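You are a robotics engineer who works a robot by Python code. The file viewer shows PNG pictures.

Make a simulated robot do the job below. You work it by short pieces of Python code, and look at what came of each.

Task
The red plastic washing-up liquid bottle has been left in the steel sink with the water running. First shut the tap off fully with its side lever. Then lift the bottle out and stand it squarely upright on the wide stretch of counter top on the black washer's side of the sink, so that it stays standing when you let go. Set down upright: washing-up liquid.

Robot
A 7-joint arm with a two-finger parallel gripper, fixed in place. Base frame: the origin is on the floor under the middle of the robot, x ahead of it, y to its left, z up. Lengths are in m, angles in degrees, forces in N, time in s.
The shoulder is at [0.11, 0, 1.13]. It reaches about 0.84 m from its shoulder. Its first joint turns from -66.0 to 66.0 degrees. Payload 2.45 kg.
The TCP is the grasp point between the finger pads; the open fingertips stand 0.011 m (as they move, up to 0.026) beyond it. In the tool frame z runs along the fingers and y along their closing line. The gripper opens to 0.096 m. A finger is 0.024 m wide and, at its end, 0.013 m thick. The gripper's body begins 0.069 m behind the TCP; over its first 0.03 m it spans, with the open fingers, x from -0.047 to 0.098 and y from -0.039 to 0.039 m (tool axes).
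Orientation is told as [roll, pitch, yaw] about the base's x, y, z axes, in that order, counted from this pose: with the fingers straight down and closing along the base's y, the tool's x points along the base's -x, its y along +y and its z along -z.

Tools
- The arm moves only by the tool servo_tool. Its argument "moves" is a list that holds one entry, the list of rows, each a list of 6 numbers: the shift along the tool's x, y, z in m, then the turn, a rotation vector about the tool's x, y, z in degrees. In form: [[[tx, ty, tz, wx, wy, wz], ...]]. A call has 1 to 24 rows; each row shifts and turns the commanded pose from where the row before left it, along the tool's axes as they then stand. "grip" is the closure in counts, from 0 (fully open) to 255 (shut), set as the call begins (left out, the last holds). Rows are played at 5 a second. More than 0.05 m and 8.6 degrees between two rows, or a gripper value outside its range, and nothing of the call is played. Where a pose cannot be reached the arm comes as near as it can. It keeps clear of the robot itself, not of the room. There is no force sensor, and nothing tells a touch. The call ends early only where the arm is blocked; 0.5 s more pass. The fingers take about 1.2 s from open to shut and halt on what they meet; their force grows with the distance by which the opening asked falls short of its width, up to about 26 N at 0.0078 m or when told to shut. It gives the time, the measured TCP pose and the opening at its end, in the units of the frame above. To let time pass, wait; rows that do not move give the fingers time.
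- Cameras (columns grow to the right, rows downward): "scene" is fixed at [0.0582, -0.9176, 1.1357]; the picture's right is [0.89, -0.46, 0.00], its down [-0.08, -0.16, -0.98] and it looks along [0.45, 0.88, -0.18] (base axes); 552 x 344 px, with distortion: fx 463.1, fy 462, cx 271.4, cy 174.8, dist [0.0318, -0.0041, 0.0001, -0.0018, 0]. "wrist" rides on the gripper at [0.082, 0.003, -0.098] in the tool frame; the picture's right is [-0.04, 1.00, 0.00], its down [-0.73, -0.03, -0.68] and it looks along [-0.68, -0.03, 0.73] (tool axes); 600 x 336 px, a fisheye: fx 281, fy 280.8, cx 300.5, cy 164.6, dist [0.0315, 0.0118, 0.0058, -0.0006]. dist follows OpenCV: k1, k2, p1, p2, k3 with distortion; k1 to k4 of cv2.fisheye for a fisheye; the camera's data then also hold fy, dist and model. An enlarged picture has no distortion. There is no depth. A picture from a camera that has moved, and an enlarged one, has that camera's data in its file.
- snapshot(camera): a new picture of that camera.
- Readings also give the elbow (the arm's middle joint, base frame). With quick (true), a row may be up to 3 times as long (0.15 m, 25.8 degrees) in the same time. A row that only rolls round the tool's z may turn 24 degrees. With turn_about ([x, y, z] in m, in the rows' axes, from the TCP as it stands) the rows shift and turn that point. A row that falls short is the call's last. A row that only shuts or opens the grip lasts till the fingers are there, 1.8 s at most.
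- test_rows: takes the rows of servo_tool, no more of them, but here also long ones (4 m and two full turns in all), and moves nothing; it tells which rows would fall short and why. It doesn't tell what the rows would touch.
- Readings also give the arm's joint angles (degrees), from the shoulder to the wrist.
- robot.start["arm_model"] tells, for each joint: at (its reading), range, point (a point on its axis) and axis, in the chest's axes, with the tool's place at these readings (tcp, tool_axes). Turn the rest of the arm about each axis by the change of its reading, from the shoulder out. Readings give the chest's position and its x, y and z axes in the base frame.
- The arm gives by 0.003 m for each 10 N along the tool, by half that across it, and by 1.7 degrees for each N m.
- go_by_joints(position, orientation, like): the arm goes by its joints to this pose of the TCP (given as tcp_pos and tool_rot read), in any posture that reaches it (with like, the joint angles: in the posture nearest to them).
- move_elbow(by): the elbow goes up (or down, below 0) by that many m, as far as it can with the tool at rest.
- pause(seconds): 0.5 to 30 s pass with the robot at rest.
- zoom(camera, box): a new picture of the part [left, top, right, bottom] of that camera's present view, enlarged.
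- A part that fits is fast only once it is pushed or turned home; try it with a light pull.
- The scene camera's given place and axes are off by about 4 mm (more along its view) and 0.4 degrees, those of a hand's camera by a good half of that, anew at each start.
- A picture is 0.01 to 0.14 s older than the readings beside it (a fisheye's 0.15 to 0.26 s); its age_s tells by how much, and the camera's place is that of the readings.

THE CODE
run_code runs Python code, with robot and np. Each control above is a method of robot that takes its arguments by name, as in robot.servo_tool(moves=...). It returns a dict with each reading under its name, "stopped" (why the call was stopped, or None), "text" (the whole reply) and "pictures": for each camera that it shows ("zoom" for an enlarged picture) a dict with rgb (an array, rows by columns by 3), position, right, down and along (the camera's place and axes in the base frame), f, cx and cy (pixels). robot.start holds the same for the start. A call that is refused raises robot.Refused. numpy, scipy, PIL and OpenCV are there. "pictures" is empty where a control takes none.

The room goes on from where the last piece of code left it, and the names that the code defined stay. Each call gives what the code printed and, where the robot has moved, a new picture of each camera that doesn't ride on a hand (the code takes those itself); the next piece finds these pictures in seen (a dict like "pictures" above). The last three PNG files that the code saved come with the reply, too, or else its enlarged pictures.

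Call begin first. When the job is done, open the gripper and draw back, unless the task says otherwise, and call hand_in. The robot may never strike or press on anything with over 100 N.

Request:
begin()

```text
The code runs in /workdir/runs/start0.
t: 0.0
tcp_pos: [0.4915, -0.075, 1.1165]
tool_rot: [-0.1, 0.1, 0.0]
opening: 0.0961
joint angles: [11.0, 14.6, -0.3, 100.6, 0.1, 64.8, -11.3]
elbow: [0.2166, -0.0217, 1.4324]
chest position: [0.11, -0.0006, 1.1307]
chest axes: [[1.0, 0.0, 0.0], [0.0, 1.0, 0.0], [0.0, 0.0, 1.0]]
at 0 s; pictures: scene
```

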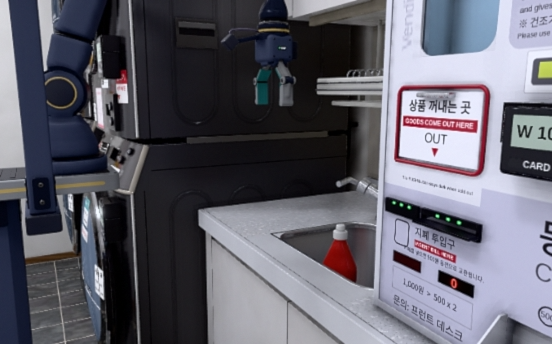

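```python
from PIL import Image
import json
print({k:v for k,v in robot.start.items() if k not in('pictures',)})
r=robot.snapshot(camera='wrist')
print(r['text'])
p=r['pictures']['wrist']
print({k:v for k,v in p.items() if k!='rgb'})
Image.fromarray(p['rgb']).resize((1200,672),Image.LANCZOS).save('w.png')
z=robot.zoom(camera='scene',box=[260,150,420,300])
Image.fromarray(z['pictures']['zoom']['rgb']).save('z.png')
print({k:v for k,v in z['pictures']['zoom'].items() if k!='rgb'})
```

```text
{'stopped': None, 'text': 't: 0.0\ntcp_pos: [0.4915, -0.075, 1.1165]\ntool_rot: [-0.1, 0.1, 0.0]\nopening: 0.0961\njoint angles: [11.0, 14.6, -0.3, 100.6, 0.1, 64.8, -11.3]\nelbow: [0.2166, -0.0217, 1.4324]\nchest position: [0.11, -0.0006, 1.1307]\nchest axes: [[1.0, 0.0, 0.0], [0.0, 1.0, 0.0], [0.0, 0.0, 1.0]]', 't': 0.0, 'tcp_pos': [0.4915, -0.075, 1.1165], 'tool_rot': [-0.1, 0.1, 0.0], 'opening': 0.0961, 'joint angles': [11.0, 14.6, -0.3, 100.6, 0.1, 64.8, -11.3], 'elbow': [0.2166, -0.0217, 1.4324], 'chest position': [0.11, -0.0006, 1.1307], 'chest axes': [[1.0, 0.0, 0.0], [0.0, 1.0, 0.0], [0.0, 0.0, 1.0]], 'arm_model': {'at': [10.97, 14.57, -0.26, 100.61, 0.07, 64.82, -11.27], 'range': [[-64.0, 64.0], [-84.0, 118.0], [-147.0, 147.0], [2.0, 147.0], [-164.0, 164.0], [-115.0, 115.0], [-172.0, 172.0]], 'point': [[0.0, 0.0, -0.116], [0.0, 0.0, 0.0], [0.0239, -0.0046, 0.0936], [0.106, -0.0207, 0.305], [0.2021, -0.0398, 0.2897], [0.3818, -0.0755, 0.2036], [0.3818, -0.0755, 0.1386]], 'axis': [[0.0, 0.0, -1.0], [0.1904, 0.9817, 0.0], [0.247, -0.0479, 0.9678], [0.1947, 0.9809, -0.0012], [0.8876, -0.1767, -0.4254], [0.1952, 0.9808, 0.0], [0.0, 0.0, -1.0]], 'slides': [False, False, False, False, False, False, False], 'tcp': [0.3818, -0.0755, -0.013], 'tool_axes': [[-1.0, -0.0001, 0.0], [-0.0001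, 1.0, 0.0], [0.0, 0.0, -1.0]]}}
taken
{'position': array([ 0.4102, -0.0732,  1.2158]), 'right': array([3.740e-02, 9.993e-01, 6.000e-04]), 'down': array([ 0.7338, -0.0279,  0.6787]), 'along': array([ 0.6783, -0.0249, -0.7343]), 'f': 281.0, 'cx': 300.5, 'cy': 164.6, 'fy': 280.8, 'dist': array([ 0.0315,  0.0118,  0.0058, -0.0006]), 'model': 'fisheye', 'age_s': 0.202}
{'position': array([ 0.0582, -0.9176,  1.1357]), 'right': array([ 0.8899, -0.4561,  0.    ]), 'down': array([-0.0811, -0.1583, -0.9841]), 'along': array([ 0.4488,  0.8757, -0.1779]), 'f': 1070.2, 'cx': 117.6, 'cy': 57.3, 'age_s': 0.047}
at 0 s; pictures: w.png, z.png
```

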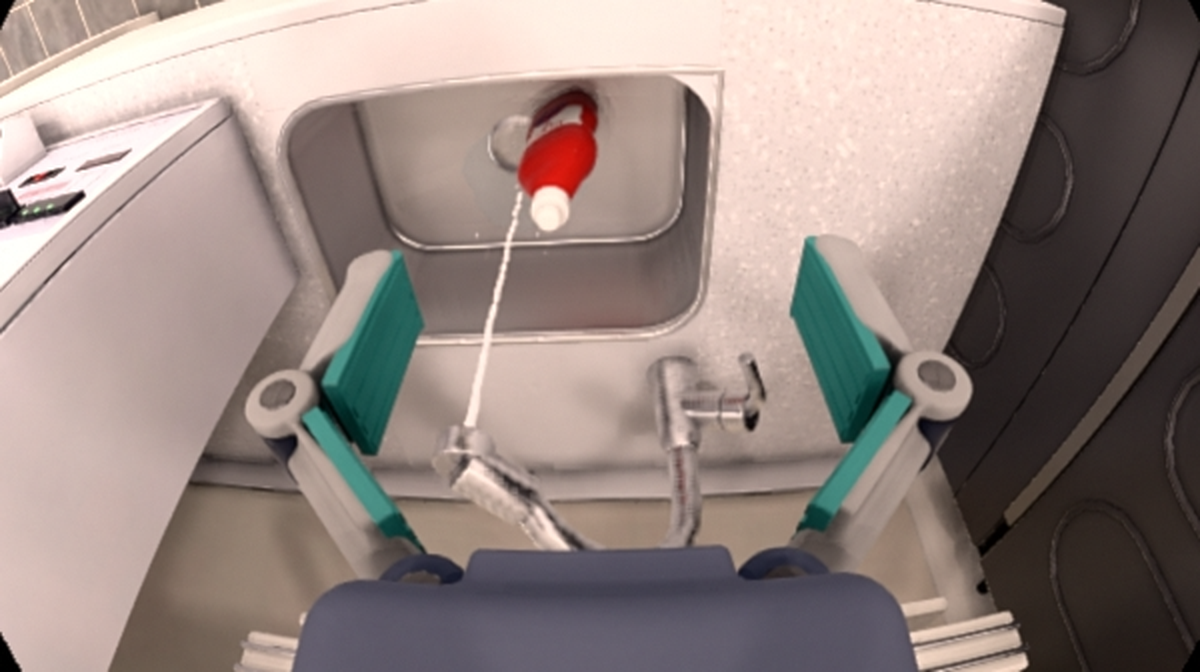

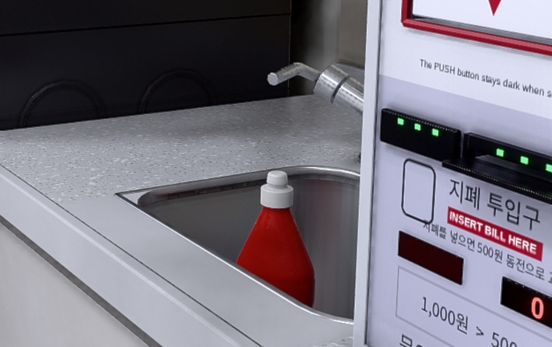

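```python
import cv2
from scipy.spatial.transform import Rotation as Rot
R0=np.diag([-1.,1,-1])
def Rof(rpy): return Rot.from_euler('xyz',rpy,degrees=True).as_matrix()@R0
def rpyof(R): return Rot.from_matrix(R@R0.T).as_euler('xyz',degrees=True)
def ray(p,u,v):
    f=p['f'];fy=p.get('fy',f)
    K=np.array([[f,0,p['cx']],[0,fy,p['cy']],[0,0,1]])
    if p.get('model')=='fisheye':
        x=(u-p['cx'])/f;y=(v-p['cy'])/fy
        td=np.hypot(x,y);k=p['dist'];t=td
        for i in range(30):
            t=td/(1+k[0]*t**2+k[1]*t**4+k[2]*t**6+k[3]*t**8)
        d=np.array([x/td*np.sin(t),y/td*np.sin(t),np.cos(t)]) if td>1e-9 else np.array([0,0,1.])
    elif 'dist' in p:
        q=cv2.undistortPoints(np.array([[[u,v]]],float),K,np.array(p['dist']))[0,0]
        d=np.array([q[0],q[1],1])
    else:
        d=np.array([(u-p['cx'])/f,(v-p['cy'])/fy,1])
    d=d[0]*np.array(p['right'])+d[1]*np.array(p['down'])+d[2]*np.array(p['along'])
    return np.array(p['position']),d/np.linalg.norm(d)
def proj(p,X):
    X=np.array(X,float)-p['position']
    c=np.array([X@p['right'],X@p['down'],X@p['along']])
    f=p['f'];fy=p.get('fy',f)
    if p.get('model')=='fisheye':
        r=np.hypot(c[0],c[1]);t=np.arctan2(r,c[2]);k=p['dist']
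        td=t*(1+k[0]*t**2+k[1]*t**4+k[2]*t**6+k[3]*t**8)
        return np.array([p['cx']+f*td*c[0]/r,p['cy']+fy*td*c[1]/r])
    if 'dist' in p:
        K=np.array([[f,0,p['cx']],[0,fy,p['cy']],[0,0,1]])
        return cv2.projectPoints(c[None],np.zeros(3),np.zeros(3),K,np.array(p['dist']))[0][0,0]
    return np.array([p['cx']+f*c[0]/c[2],p['cy']+fy*c[1]/c[2]])
def tri(*obs):
    A=np.zeros((3,3));b=np.zeros(3);rs=[]
    for p,u,v in obs:
        o,d=ray(p,u,v);M=np.eye(3)-np.outer(d,d);A+=M;b+=M@o;rs.append((o,M))
    X=np.linalg.solve(A,b)
    return X.round(4),[round(float(np.linalg.norm(M@(X-o))),4) for o,M in rs]
def onz(p,u,v,z,ax=2):
    o,d=ray(p,u,v);return (o+d*(z-o[ax])/d[ax]).round(4)
def save(p,name,s=2):
    im=Image.fromarray(p['rgb']);im.resize((im.width*s,im.height*s),Image.LANCZOS).save(name)
def snap(name='w.png',cam='wrist'):
    p=robot.snapshot(camera=cam)['pictures'][cam];save(p,name);return p
def zoom(box,name,cam='wrist'):
    p=robot.zoom(camera=cam,box=box)['pictures']['zoom'];save(p,name);return p
w0=p; zs0=z['pictures']['zoom']; s0=robot.start['pictures']['scene']
print({k:v for k,v in s0.items() if k!='rgb'})
save(s0,'s.png')
zw0=zoom([300,155,420,245],'z1.png')
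zs1=zoom([320,160,400,210],'z2.png','scene')
print(tri((w0,275,104),(zs0,277,176)))
```

```text
{'position': array([ 0.0582, -0.9176,  1.1357]), 'right': array([ 0.8899, -0.4561,  0.    ]), 'down': array([-0.0811, -0.1583, -0.9841]), 'along': array([ 0.4488,  0.8757, -0.1779]), 'f': 463.1, 'cx': 271.4, 'cy': 174.8, 'fy': 462.0, 'dist': array([ 0.0318, -0.0041,  0.0001, -0.0018,  0.    ]), 'model': 'radial', 'age_s': 0.047}
(array([ 0.6303, -0.1216,  0.8451]), [0.0042, 0.0042])
at 0 s; pictures: s.png, z1.png, z2.png
```

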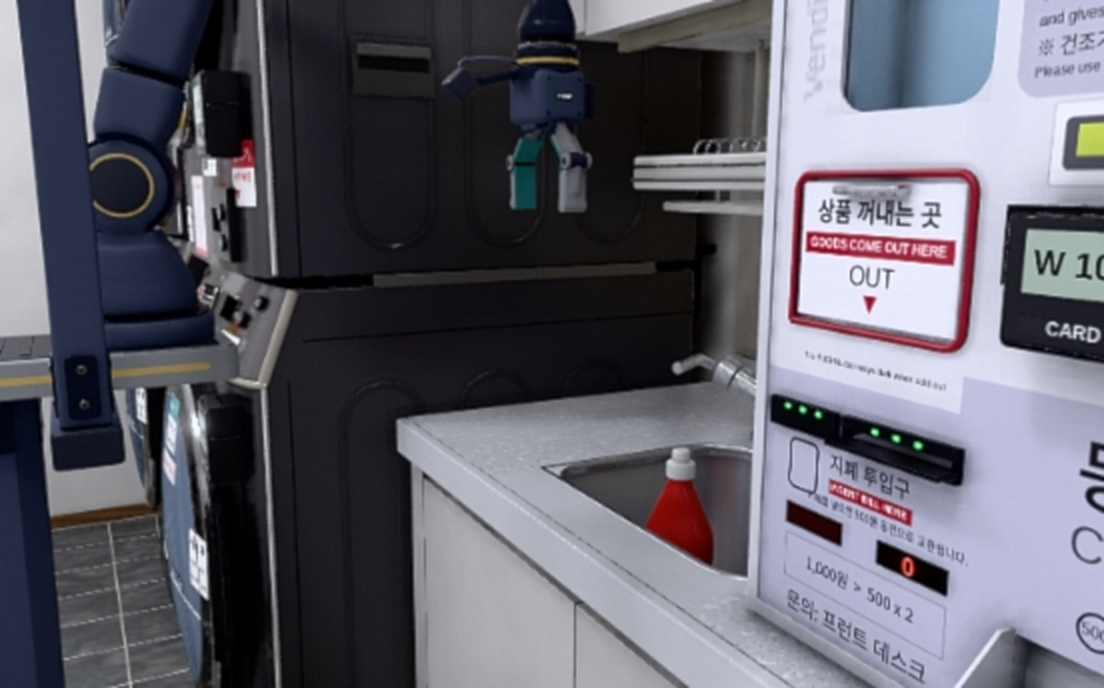

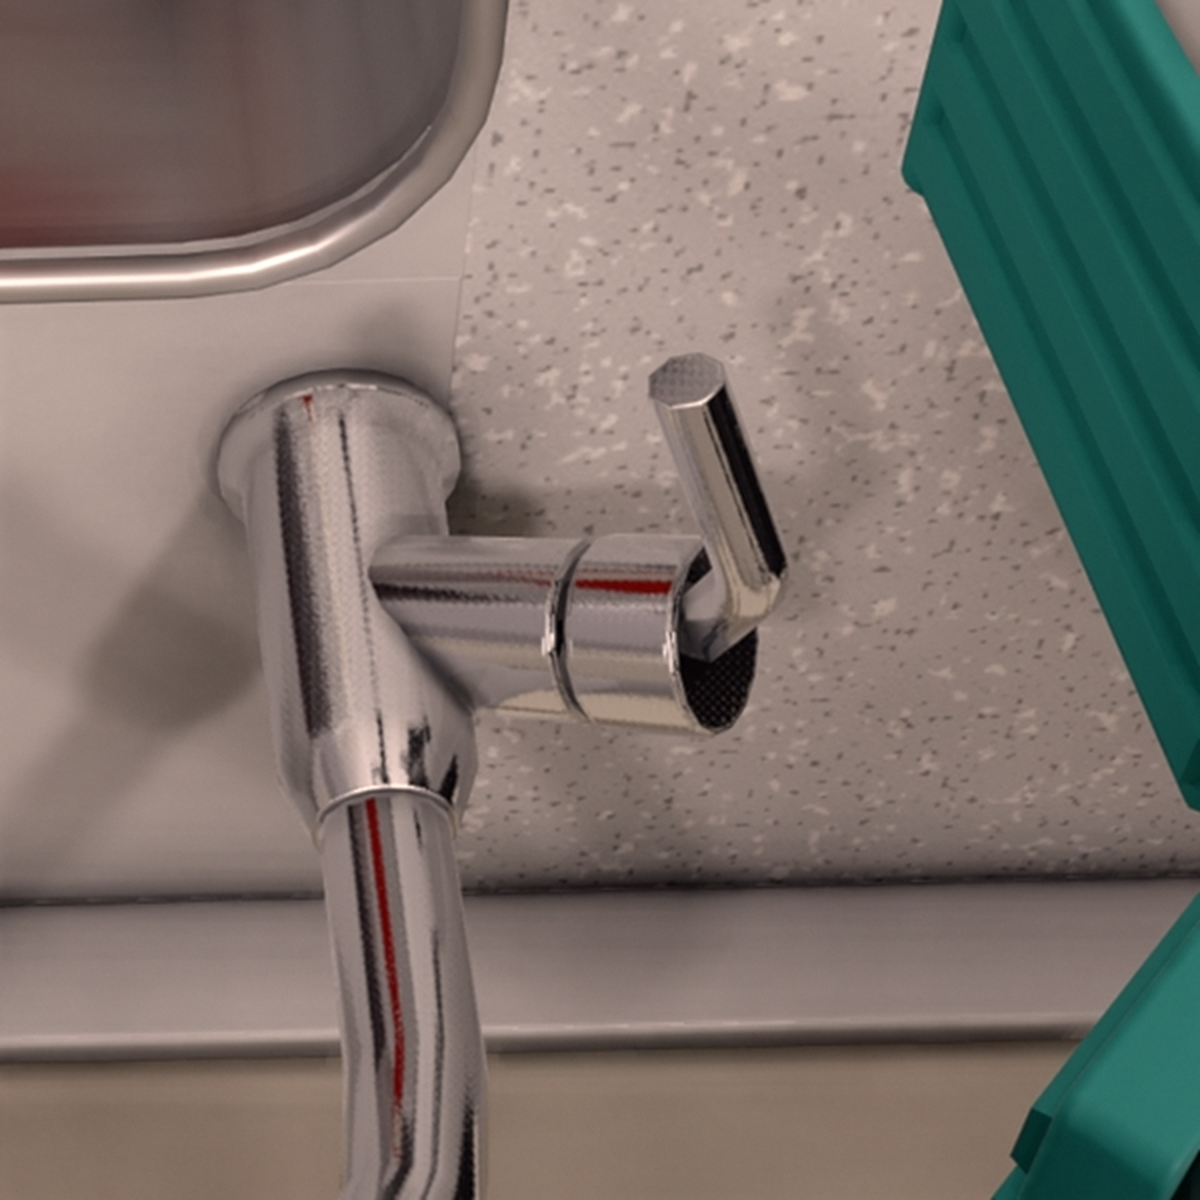

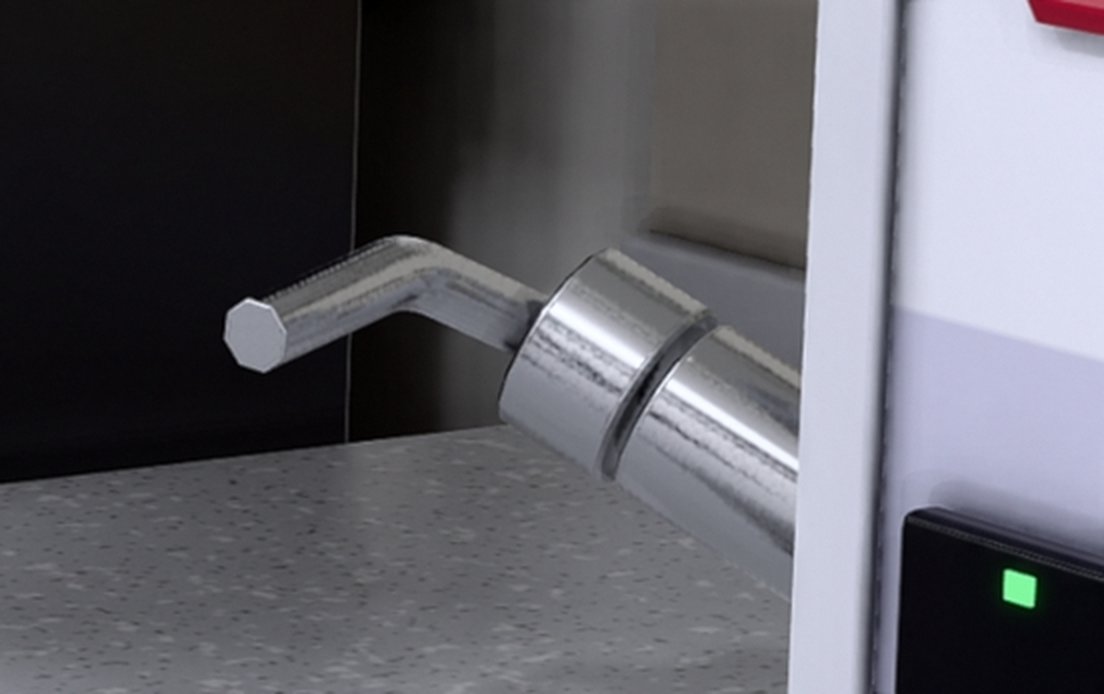

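```python
print('tip',tri((zw0,686/2,380/2),(zs1,255/2,335/2)))
print('bend',tri((zw0,750/2,597/2),(zs1,408/2,272/2)))
print('capend',tri((zw0,718/2,635/2),(zs1,552/2,335/2)))
print('groove',tri((zw0,590/2,630/2),(zs1,665/2,398/2)))
print('sink corner',tri((w0,723/2,71/2),(s0,543/2,466/2)))
print('counter corner',tri((w0,1064/2,24/2),(s0,398/2,421/2)))
for nm,p_ in (('zw0',zw0),('zs1',zs1)): print({k:v for k,v in p_.items() if k!='rgb'},p_['rgb'].shape)
```

```text
tip (array([0.7369, 0.0331, 0.9022]), [0.0004, 0.0004])
bend (array([0.7867, 0.0514, 0.9078]), [0.0015, 0.0015])
capend (array([0.8216, 0.0536, 0.8909]), [0.0001, 0.0001])
groove (array([0.831 , 0.0308, 0.8817]), [0.0003, 0.0003])
sink corner (array([0.5335, 0.0117, 0.8079]), [0.0012, 0.0012])
counter corner (array([0.4604, 0.3111, 0.8011]), [0.0029, 0.0029])
{'position': array([ 0.4102, -0.0732,  1.2158]), 'right': array([3.740e-02, 9.993e-01, 6.000e-04]), 'down': array([ 0.7338, -0.0279,  0.6787]), 'along': array([ 0.6783, -0.0249, -0.7343]), 'f': 1293.8, 'cx': 2.1, 'cy': 122.1, 'age_s': 0.202} (600, 600, 3)
{'position': array([ 0.0582, -0.9176,  1.1357]), 'right': array([ 0.8899, -0.4561,  0.    ]), 'down': array([-0.0811, -0.1583, -0.9841]), 'along': array([ 0.4488,  0.8757, -0.1779]), 'f': 3200.4, 'cx': -336.0, 'cy': 102.5, 'age_s': 0.047} (347, 552, 3)
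at 0 s; pictures: none, as the robot has not moved
```

```python
state={'pos':np.array(robot.start['tcp_pos']),'R':Rof(robot.start['tool_rot'])}
def upd(r):
    state['pos']=np.array(r['tcp_pos']);state['R']=Rof(r['tool_rot']);state['r']=r
def rows_to(p0,Ra,p1,Rb,step=0.03,ang=6,nmin=1):
    rv=Rot.from_matrix(Ra.T@Rb).as_rotvec()
    n=int(max(nmin,np.ceil(np.linalg.norm(p1-p0)/step),np.ceil(np.degrees(np.linalg.norm(rv))/ang)))
    rows=[];R=Ra.copy();dR=Rot.from_rotvec(rv/n).as_matrix()
    for i in range(n):
        rows.append([float(x) for x in list(R.T@((p1-p0)/n))+list(np.degrees(rv/n))]);R=R@dR
    return rows
def show(r):
    print('t',r['t'],'pos',r['tcp_pos'],'rot',r['tool_rot'],'open',r['opening'],'q',r['joint angles'],'elbow',r['elbow'],'stopped',r['stopped'])
def goto(pos=None,rpy=None,R=None,step=0.03,ang=6,grip=None,test=False,nmin=1):
    p1=state['pos'] if pos is None else np.array(pos,float)
    Rb=R if R is not None else (state['R'] if rpy is None else Rof(rpy))
    rows=rows_to(state['pos'],state['R'],p1,Rb,step,ang,nmin)
    if test:
        if len(rows)>24: rows=rows_to(state['pos'],state['R'],p1,Rb,1,400,24)
        print(robot.test_rows(moves=[rows])['text']);return
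    for i in range(0,len(rows),24):
        kw={} if grip is None else {'grip':grip}
        r=robot.servo_tool(moves=[rows[i:i+24]],**kw);upd(r)
        if r['stopped']: print(r['text']);break
    show(r);return r
goto([0.48,0.13,1.10],[0,0,0],test=True)
r=goto([0.48,0.13,1.10],[0,0,0])
print(r['text'])
w1=snap()
print(proj(w1,[0.79,0.04,0.9]))
u,v=proj(w1,[0.80,0.03,0.89])
zw1=zoom([int(u-50),int(v-50),int(u+50),int(v+50)],'z1.png')
```

```text
every row is in reach
t 1.9 pos [0.4801, 0.1296, 1.1003] rot [-0.2, 0.1, 0.0] open 0.0961 q [-11.4, 16.4, 9.4, 101.8, -3.1, 62.1, 21.9] elbow [0.2245, 0.0273, 1.4298] stopped None
t: 1.9
tcp_pos: [0.4801, 0.1296, 1.1003]
tool_rot: [-0.2, 0.1, 0.0]
opening: 0.0961
joint angles: [-11.4, 16.4, 9.4, 101.8, -3.1, 62.1, 21.9]
elbow: [0.2245, 0.0273, 1.4298]
joints allow a turn about the tool's z of: [160.0, -250.0]
chest position: [0.11, -0.0006, 1.1307]
chest axes: [[1.0, 0.0, 0.0], [0.0, 1.0, 0.0], [0.0, 0.0, 1.0]]
[257.67326657 214.81911742]
at 2 s; pictures: scene, w.png, z1.png
```

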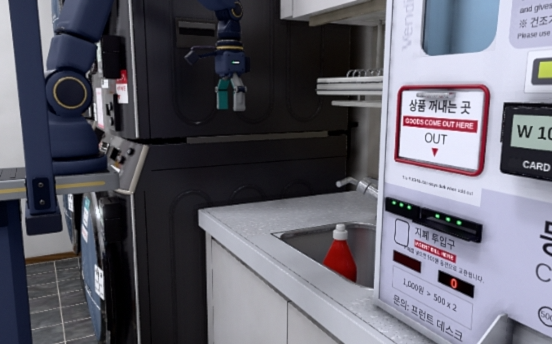

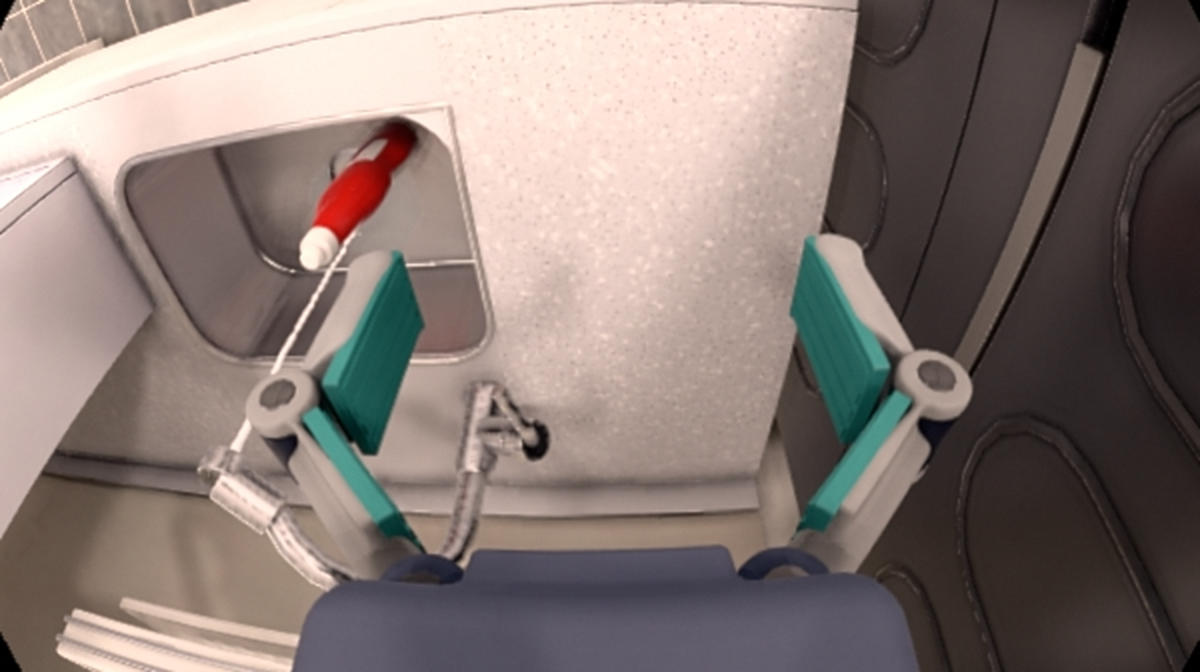

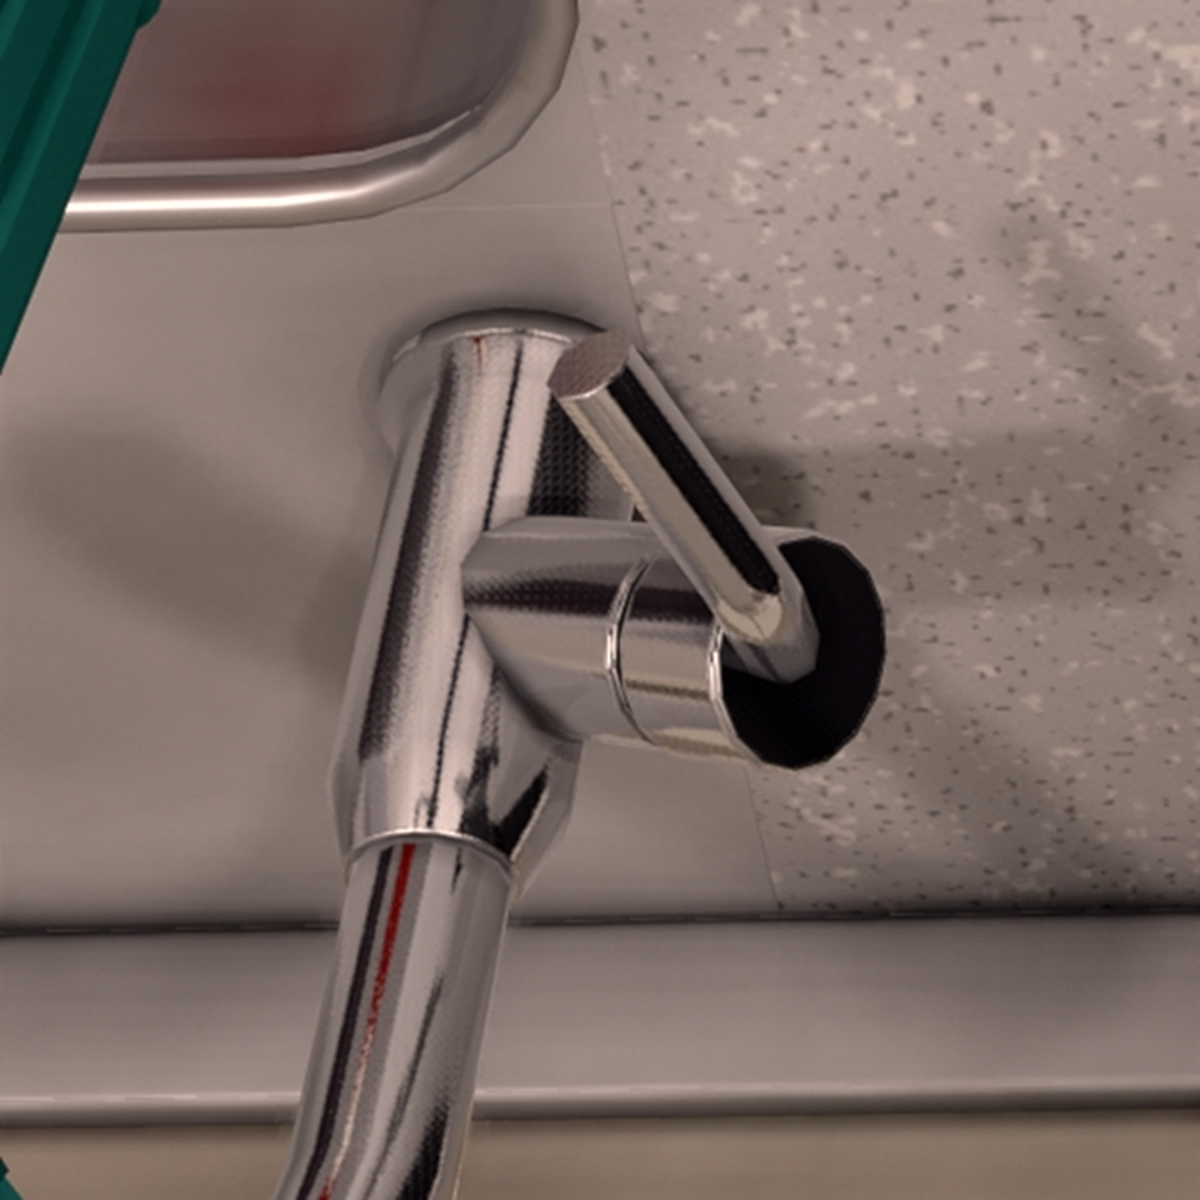

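```python
print('tip',tri((zw0,686/2,380/2),(zs1,255/2,335/2),(zw1,590/2,366/2)), tri((zw0,686/2,380/2),(zw1,590/2,366/2)))
print('bend',tri((zw0,750/2,597/2),(zs1,408/2,272/2),(zw1,757/2,610/2)))
print('capend',tri((zw0,718/2,635/2),(zs1,552/2,335/2),(zw1,800/2,652/2)))
print('base',tri((zw0,338/2,455/2),(zw1,510/2,410/2)))
print('bodytop',tri((zw0,385/2,825/2),(zw1,428/2,875/2)))
print('spout end',tri((w0,470/2,432/2),(w1,230/2,452/2)))
print('cap top',tri((w0,550/2,212/2),(w1,312/2,256/2)),tri((w0,550/2,212/2),(w1,312/2,256/2),(zs0,277,173)))
print('sink corner',tri((w0,723/2,71/2),(w1,450/2,104/2)))
print('counter corner',tri((w0,1064/2,24/2),(w1,857/2,11/2)))
print('rack',tri((w0,1018/2,620/2),(s0,634/2,165/2)))
print('rack2',tri((w0,245/2,640/2),(w1,68/2,615/2)))
print('rack low bar',tri((w0,945/2,604/2),(s0,665/2,206/2)))
for nm,uv in dict(counter_back=(760,478),washer=(800,330)).items(): print(nm,onz(w1,uv[0]/2,uv[1]/2,0.805))
for uv in [(222,98),(298,275),(190,480)]: print('vend',onz(w0,uv[0]/2,uv[1]/2,0.805))
for uv in [(280,150),(500,70),(715,150),(700,300),(550,340)]: print('sink',onz(w0,uv[0]/2,uv[1]/2,0.805))
```

```text
tip (array([0.7371, 0.0336, 0.9016]), [0.0002, 0.0009, 0.0009]) (array([0.738 , 0.0337, 0.9002]), [0.0004, 0.0004])
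bend (array([0.7871, 0.0519, 0.9074]), [0.0018, 0.0013, 0.0005])
capend (array([0.8211, 0.0533, 0.8908]), [0.0003, 0.0004, 0.0006])
base (array([ 0.8513, -0.0128,  0.8117]), [0.0007, 0.0007])
bodytop (array([ 0.8564, -0.0123,  0.9091]), [0.0006, 0.0006])
spout end (array([ 0.716 , -0.1754,  0.9851]), [0.0007, 0.0007])
cap top (array([ 0.6341, -0.1208,  0.8393]), [0.0012, 0.0012]) (array([ 0.6325, -0.1194,  0.846 ]), [0.0032, 0.0025, 0.0044])
sink corner (array([0.534 , 0.0136, 0.8002]), [0.0007, 0.0007])
counter corner (array([0.464 , 0.3067, 0.8046]), [0.0015, 0.0015])
rack (array([0.7616, 0.1906, 1.1494]), [0.0114, 0.0114])
rack2 (array([ 0.7718, -0.3371,  1.1342]), [0.0015, 0.0015])
rack low bar (array([0.8093, 0.1731, 1.1027]), [0.0005, 0.0005])
counter_back [1.0387 0.318  0.805 ]
washer [0.7687 0.313  0.805 ]
vend [ 0.5151 -0.3932  0.805 ]
vend [ 0.7047 -0.3861  0.805 ]
vend [ 1.1211 -0.8179  0.805 ]
sink [ 0.571  -0.3531  0.805 ]
sink [ 0.5271 -0.1517  0.805 ]
sink [0.599  0.0107 0.805 ]
sink [0.7551 0.0092 0.805 ]
sink [ 0.8026 -0.1395  0.805 ]
at 2 s; pictures: none, as the robot has not moved
```

```python
from scipy.optimize import least_squares
obs=[(zw1,[(815,537),(850,548),(877,588),(886,635),(879,690),(858,730),(828,758),(795,768),(760,757),(733,724),(719,680),(720,630)]),
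(zw0,[(705,545),(686,570),(678,610),(678,660),(688,708),(705,730),(722,730),(742,710),(755,670),(757,635)]),
(zs1,[(610,250),(580,268),(548,305),(520,350),(503,390),(501,415)])]
def axv(az,el): return np.array([np.cos(el)*np.cos(az),np.cos(el)*np.sin(az),np.sin(el)])
def circ(C,a,r,n=360):
    e1=np.cross(a,[0,0,1]);e1/=np.linalg.norm(e1);e2=np.cross(a,e1)
    t=np.linspace(0,2*np.pi,n)
    return C+r*(np.outer(np.cos(t),e1)+np.outer(np.sin(t),e2))
def projs(p,X):
    X=X-p['position'];return np.stack([p['cx']+p['f']*(X@p['right'])/(X@p['along']),p['cy']+p['f']*(X@p['down'])/(X@p['along'])],1)
def res(x):
    P=circ(x[:3],axv(x[3],x[4]),x[5],3000);out=[]
    for i,(p,pts) in enumerate(obs):
        q=projs(p,P)+x[6+2*i:8+2*i]
        for u,v in pts: out.append(np.min(np.linalg.norm(q-[u/2,v/2],axis=1)))
    return np.r_[out,x[6:]*0.15]
s=least_squares(res,[0.821,0.053,0.891,np.radians(115),np.radians(25),0.02,0,0,0,0,0,0],diff_step=None,x_scale=[.001]*3+[.02,.02,.001]+[1]*6)
print(s.x[:3],np.degrees(s.x[3:5]),s.x[5:],np.abs(s.fun).mean())
a=axv(*s.x[3:5]);C=s.x[:3];print(a)
for nm,P in (('bend',[0.7871,0.0519,0.9074]),('tip',[0.7371,0.0336,0.9016])):
    d=np.array(P)-C;rad=d-(d@a)*a;print(nm,d@a,rad,np.linalg.norm(rad),rad/np.linalg.norm(rad))
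```

```text
[0.82298044 0.05378848 0.88962355] [119.49540229  25.87010823] [ 0.01888955 -0.0953993  -2.40417535  0.43770669  0.57136908  0.76745616
 -3.44204763] 0.3221369910520069
[-0.44301275  0.78316902  0.43633242]
bend 0.02217293388377082 [-0.02605755 -0.01925363  0.00810168] 0.033396636354631346 [-0.78024466 -0.57651416  0.24258957]
tip 0.02746085048504127 [-7.37149327e-02 -4.16949661e-02 -5.61391723e-06] 0.08468979590104128 [-8.70411032e-01 -4.92325737e-01 -6.62880005e-05]
at 2 s; pictures: none, as the robot has not moved
```

```python
tip=np.array([0.7371,0.0336,0.9016]);bend=np.array([0.7871,0.0519,0.9074])
dl=(tip-bend)/np.linalg.norm(tip-bend)
fw=np.array([-0.870,-0.492,0]);fw-=a*(fw@a);fw/=np.linalg.norm(fw);uw=np.cross(a,fw)
G0=tip-0.014*dl
y0=a-(a@dl)*dl;y0/=np.linalg.norm(y0)
def lever_pose(th,phi=40,back=0):
    Q=Rot.from_rotvec(a*np.radians(th)).as_matrix()
    G=C+Q@(G0-C);y=Q@y0
    z=-(fw*np.cos(np.radians(phi))+uw*np.sin(np.radians(phi)));z-=y*(z@y);z/=np.linalg.norm(z)
    R=np.stack([np.cross(y,z),y,z],1)
    return G-back*z,R
P,R=lever_pose(0);print(P,rpyof(R));
goto(P,R=R,test=True)
r=goto([0.52,-0.03,1.04],[0,-20,0])
w2=snap()
u,v=proj(w2,[0.716,-0.175,0.93]);print(u,v)
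zw2=zoom([int(u-60),int(v-60),int(u+60),int(v+60)],'z1.png')
```

```text
[0.75016978 0.03838354 0.90311609] [ 36.4476889  -40.87419169  -2.55236841]
every row is in reach
t 3.6 pos [0.5205, -0.0288, 1.0384] rot [0.4, -20.1, -0.1] open 0.0961 q [9.2, 14.7, 4.6, 120.7, 2.1, 24.8, -6.7] elbow [0.2152, -0.013, 1.435] stopped None
194.23731111882404 158.77796914560628
at 4 s; pictures: scene, w.png, z1.png
```

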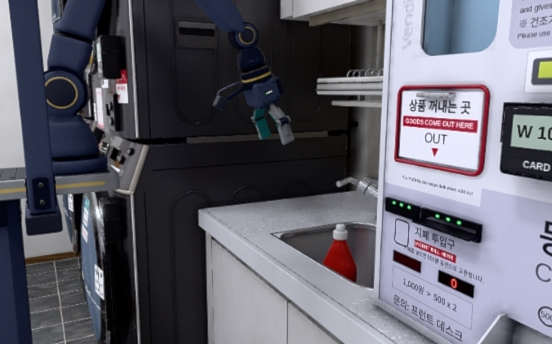

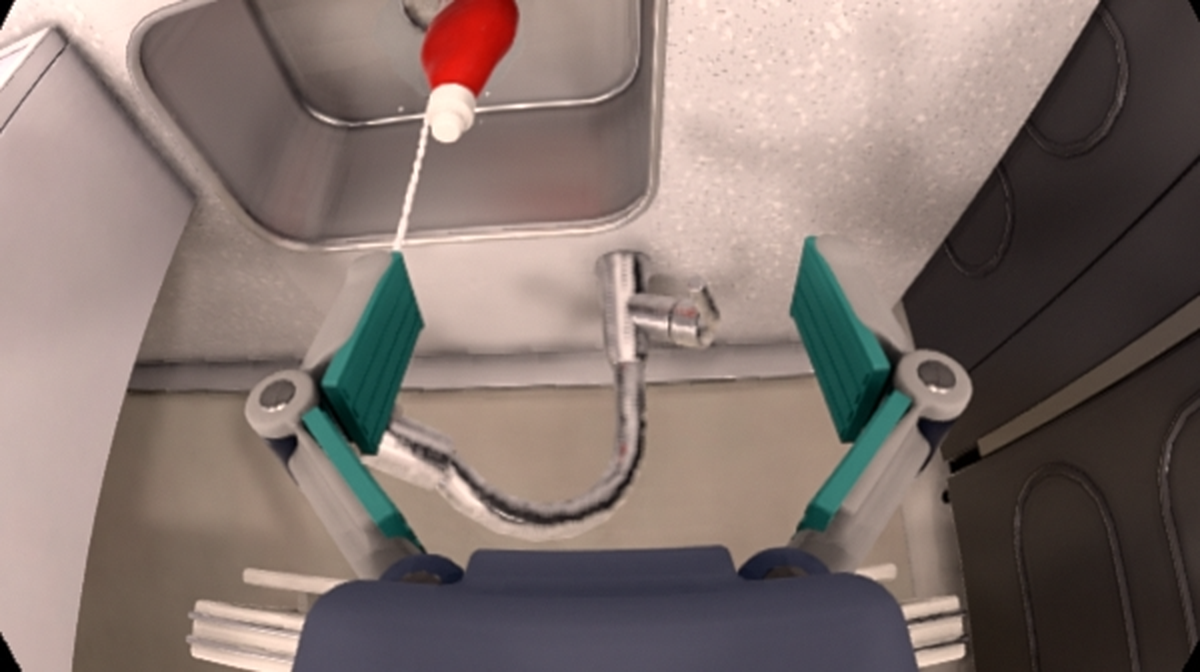

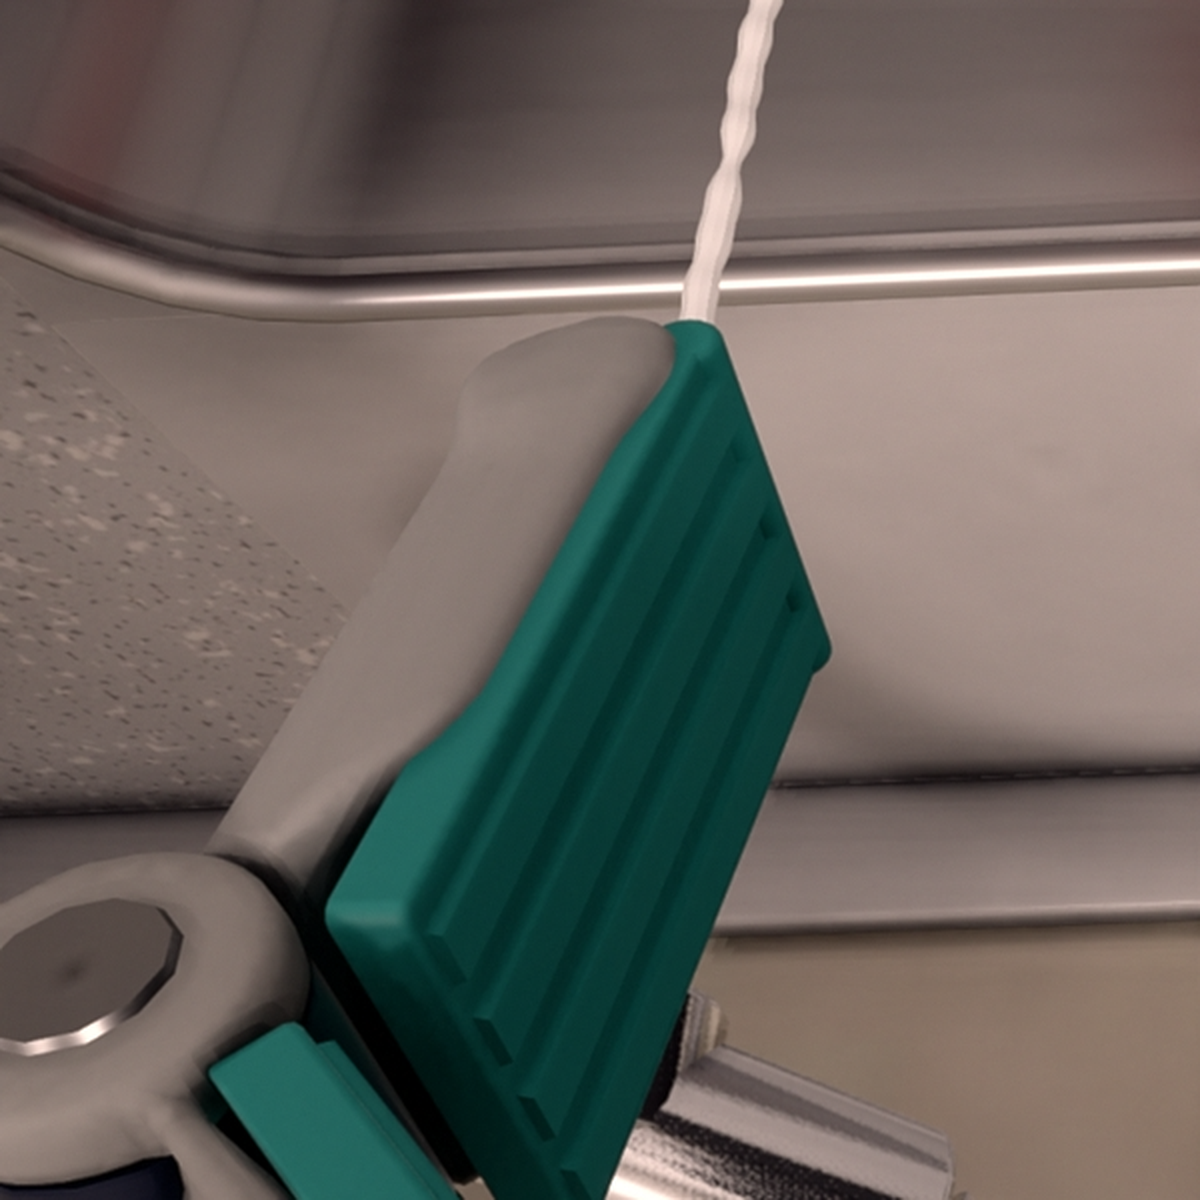

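```python
B=np.array([0.855,-0.0125,0.9]);S=np.array([0.716,-0.1754,0.985])
n=np.cross(S-B,[0,0,1]);n/=np.linalg.norm(n)
neck=[]
for uv in [(630,420),(622,480),(585,512),(540,520),(490,508),(450,475),(400,445)]:
    o,d=ray(w2,uv[0]/2,uv[1]/2);X=o+d*((B-o)@n)/(d@n);neck.append(X);print(X.round(3))
zw2b=zoom([300,115,370,185],'z2.png')
P,R=lever_pose(0,35,0.10);print(P,rpyof(R))
for k in (0,0.07,0.15,0.22,0.28):
    Pq,Rq=lever_pose(0,35,k);print(k,Pq.round(3),min(np.linalg.norm(Pq-X) for X in neck+[S]).round(3))
print('cam',P+R@[0.082,0.003,-0.098])
goto(P,R=R,test=True)
r=goto(P,R=R,grip=110)
w3=snap()
```

```text
[ 0.852 -0.016  0.959]
[ 0.845 -0.025  1.011]
[ 0.821 -0.052  1.039]
[ 0.796 -0.082  1.048]
[ 0.771 -0.111  1.044]
[ 0.752 -0.134  1.026]
[ 0.729 -0.161  1.013]
[ 0.68856531 -0.01811208  0.95800812] [ 39.29581853 -44.82173902  -6.73696988]
0 [0.75  0.038 0.903] 0.128
0.07 [ 0.707 -0.001  0.942] 0.147
0.15 [ 0.658 -0.046  0.985] 0.135
0.22 [ 0.615 -0.086  1.024] 0.137
0.28 [ 0.578 -0.12   1.057] 0.162
cam [ 0.56937396 -0.06419186  0.95534788]
every row is in reach
t 5.7 pos [0.6884, -0.0202, 0.9618] rot [39.1, -45.1, -6.6] open 0.0546 q [52.8, 68.8, 55.5, 92.4, 18.1, 13.8, -61.2] elbow [0.3144, -0.2316, 1.2348] stopped None
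at 6 s; pictures: scene, z2.png, w.png
```

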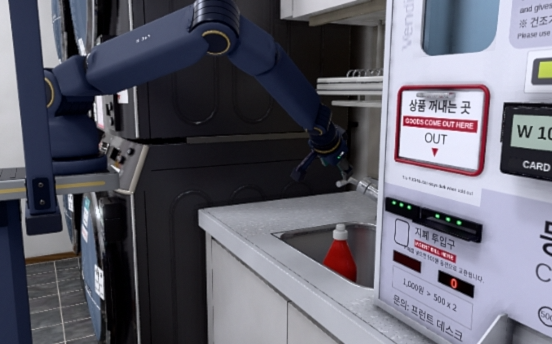

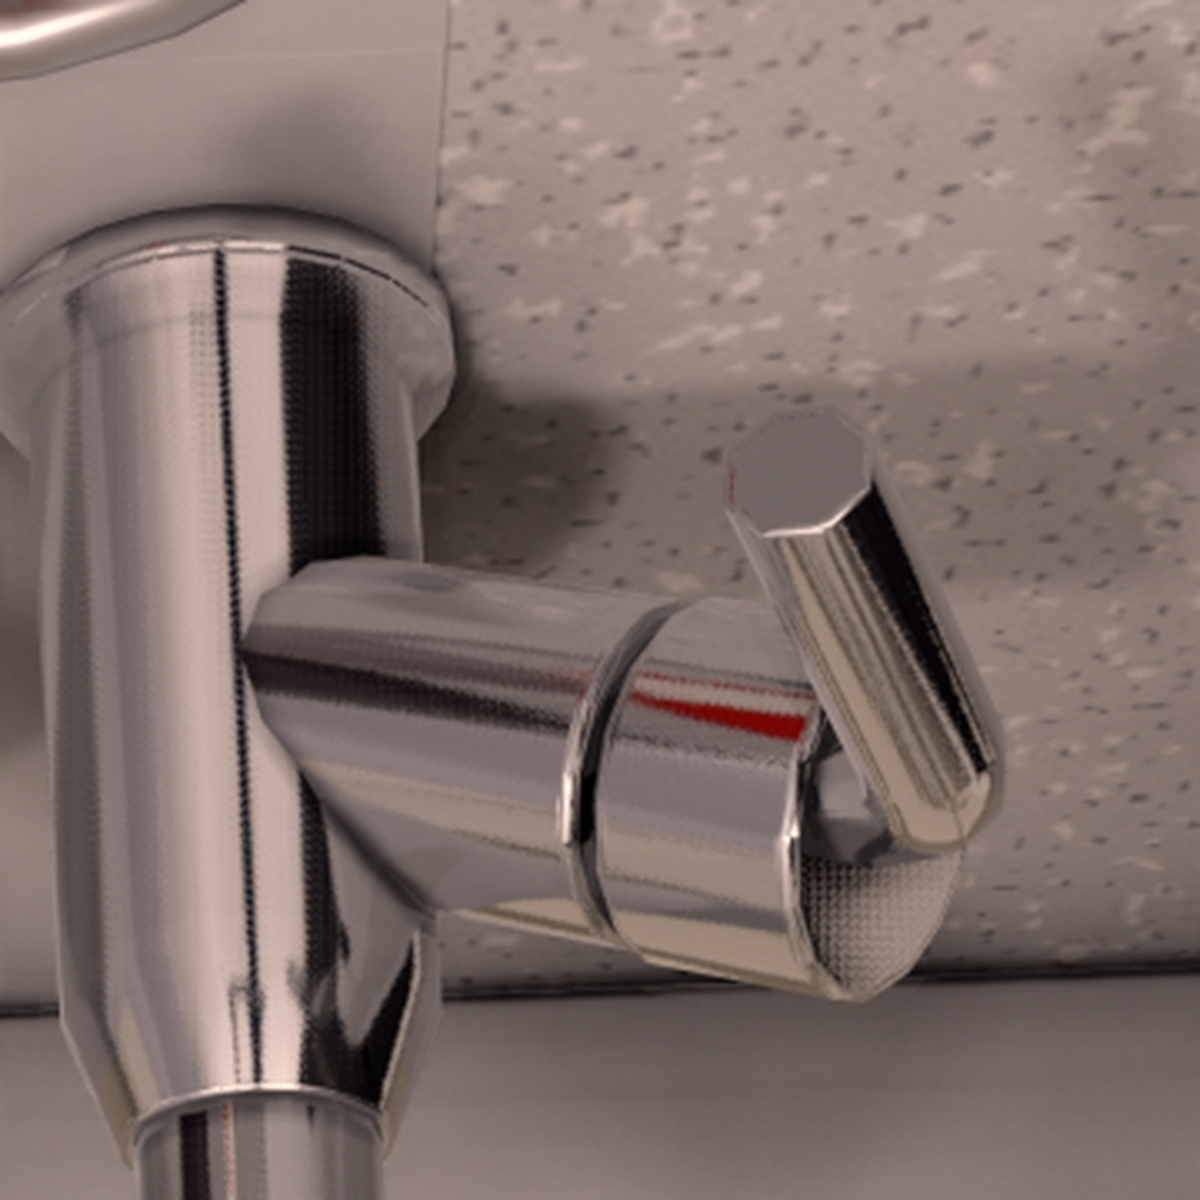

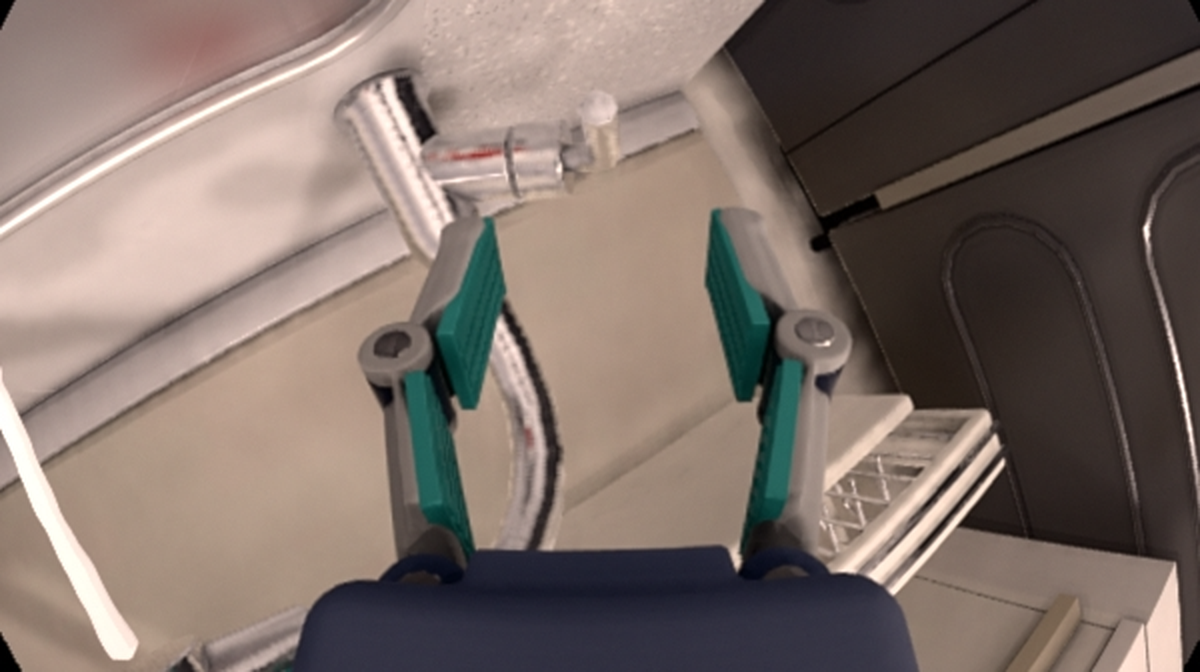

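```python
r=robot.pause(seconds=0.5);upd(r);show(r)
r=goto(P,R=R);print(P,rpyof(R))
w3=snap()
zw3=zoom([220,30,330,120],'z1.png')
print(proj(zw3,tip)*2,proj(zw3,bend)*2,proj(zw3,C)*2,zw3['rgb'].shape)
```

```text
t 6.2 pos [0.6881, -0.0198, 0.9615] rot [39.2, -45.2, -6.7] open 0.0546 q [52.9, 68.9, 55.5, 92.6, 18.1, 13.6, -61.2] elbow [0.3109, -0.2298, 1.2319] stopped None
t 6.7 pos [0.69, -0.0178, 0.9568] rot [39.4, -44.6, -6.9] open 0.0546 q [52.3, 69.2, 55.1, 92.0, 18.2, 13.8, -60.9] elbow [0.3167, -0.226, 1.2312] stopped None
[ 0.68856531 -0.01811208  0.95800812] [ 39.29581853 -44.82173902  -6.73696988]
[872.88701457 463.09021311] [895.45972886 731.40023888] [704.71366594 704.7506368 ] (600, 600, 3)
at 7 s; pictures: scene, w.png, z1.png
```

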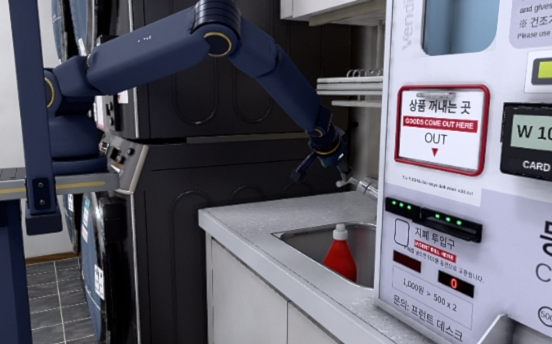

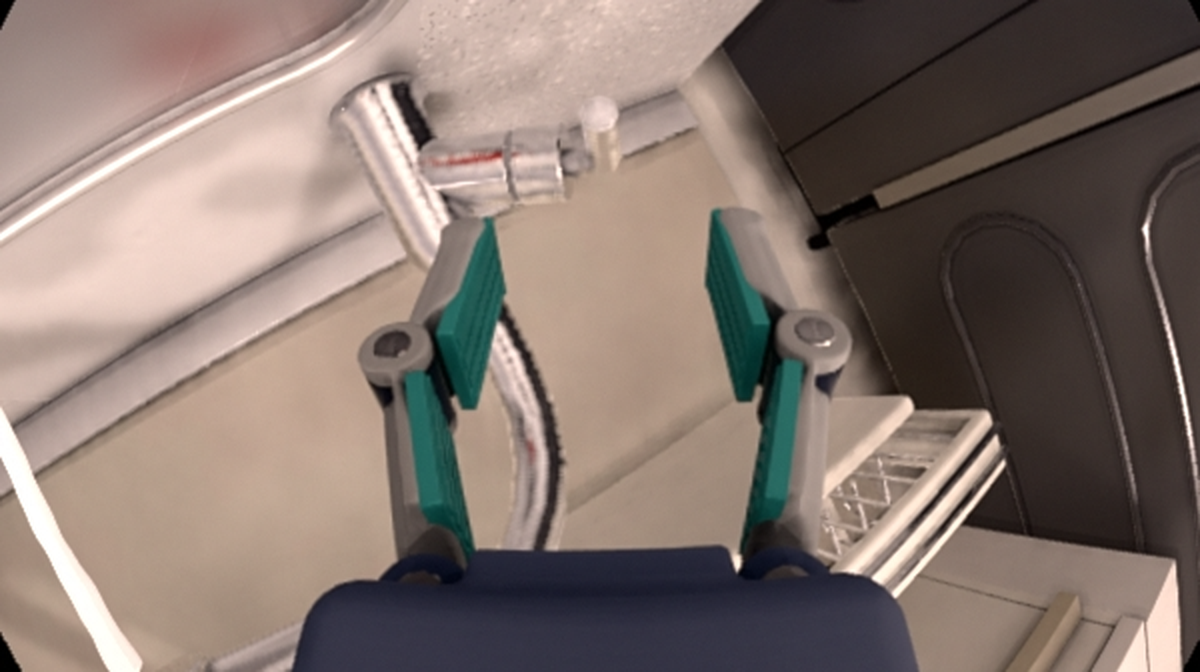

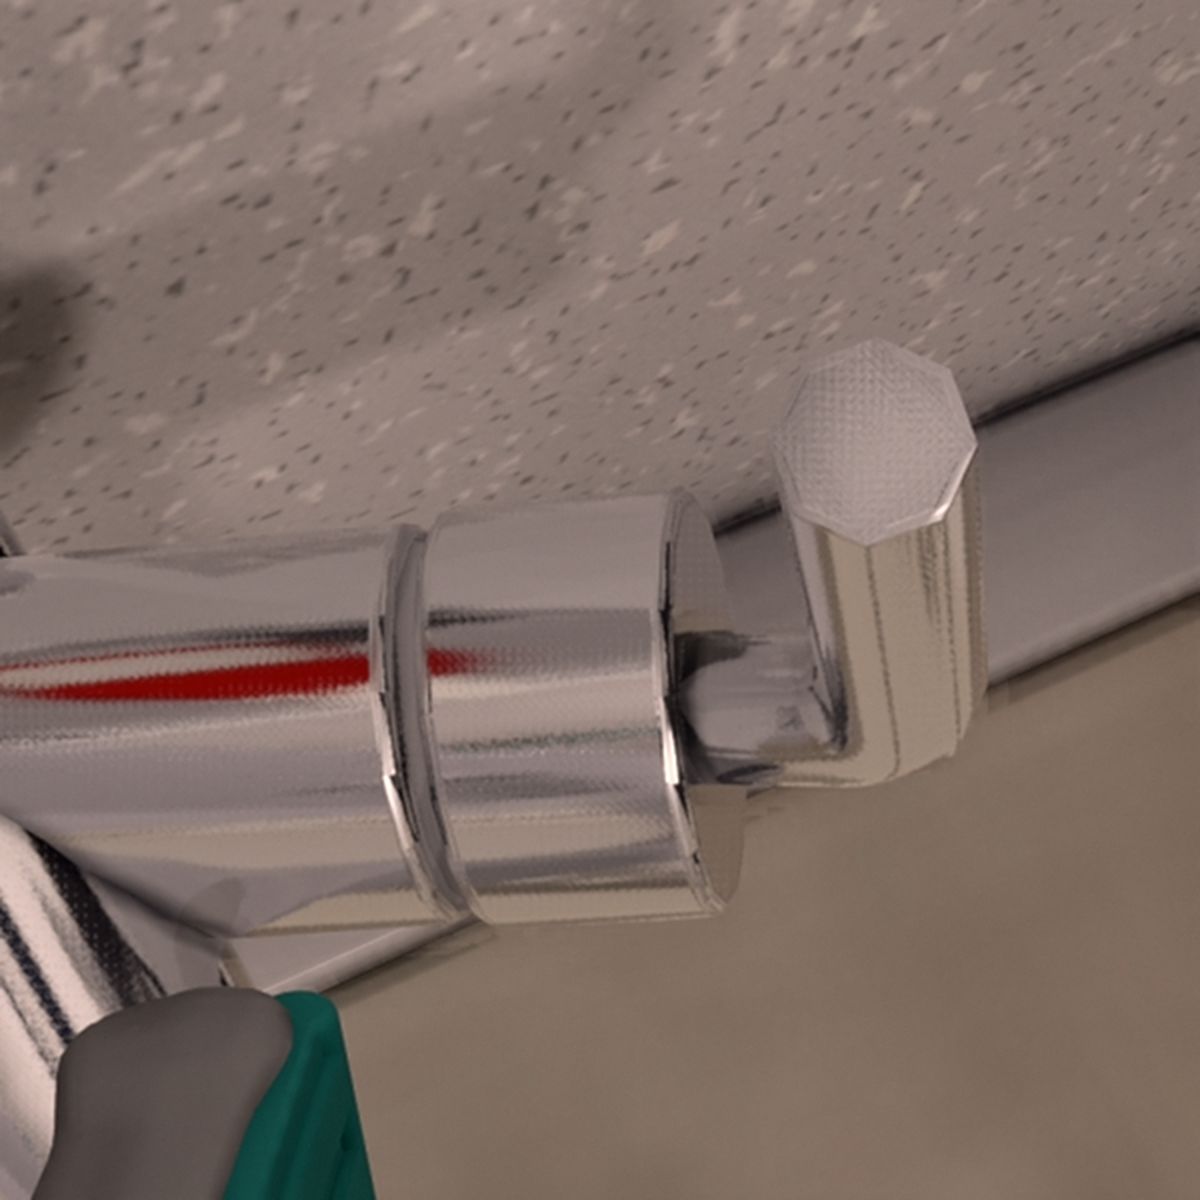

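```python
print(tri((zw0,686/2,380/2),(zw1,590/2,366/2),(zw3,873/2,443/2),(zw2b,800/2,470/2),(zs1,255/2,335/2)))
P,R=lever_pose(0,35,0.04)
r=goto(P,R=R,step=0.02)
P,R=lever_pose(0,35,0.006)
r=goto(P,R=R,step=0.01);print(P,rpyof(R))
w4=snap()
zs=zoom([290,130,400,220],'z1.png','scene')
```

```text
(array([0.7367, 0.033 , 0.9013]), [0.0006, 0.0011, 0.0012, 0.0023, 0.0013])
t 7.7 pos [0.725, 0.016, 0.9236] rot [39.4, -44.6, -6.9] open 0.0546 q [43.5, 75.0, 52.9, 83.0, 17.7, 12.7, -60.2] elbow [0.3542, -0.2028, 1.1977] stopped None
t 8.8 pos [0.7472, 0.0336, 0.9081] rot [39.2, -45.0, -6.6] open 0.0546 q [38.7, 78.3, 52.0, 76.8, 17.3, 12.8, -59.9] elbow [0.3755, -0.1816, 1.1798] stopped None
[0.74647351 0.0349938  0.90640962] [ 39.29581853 -44.82173902  -6.73696988]
at 9 s; pictures: scene, w.png, z1.png
```

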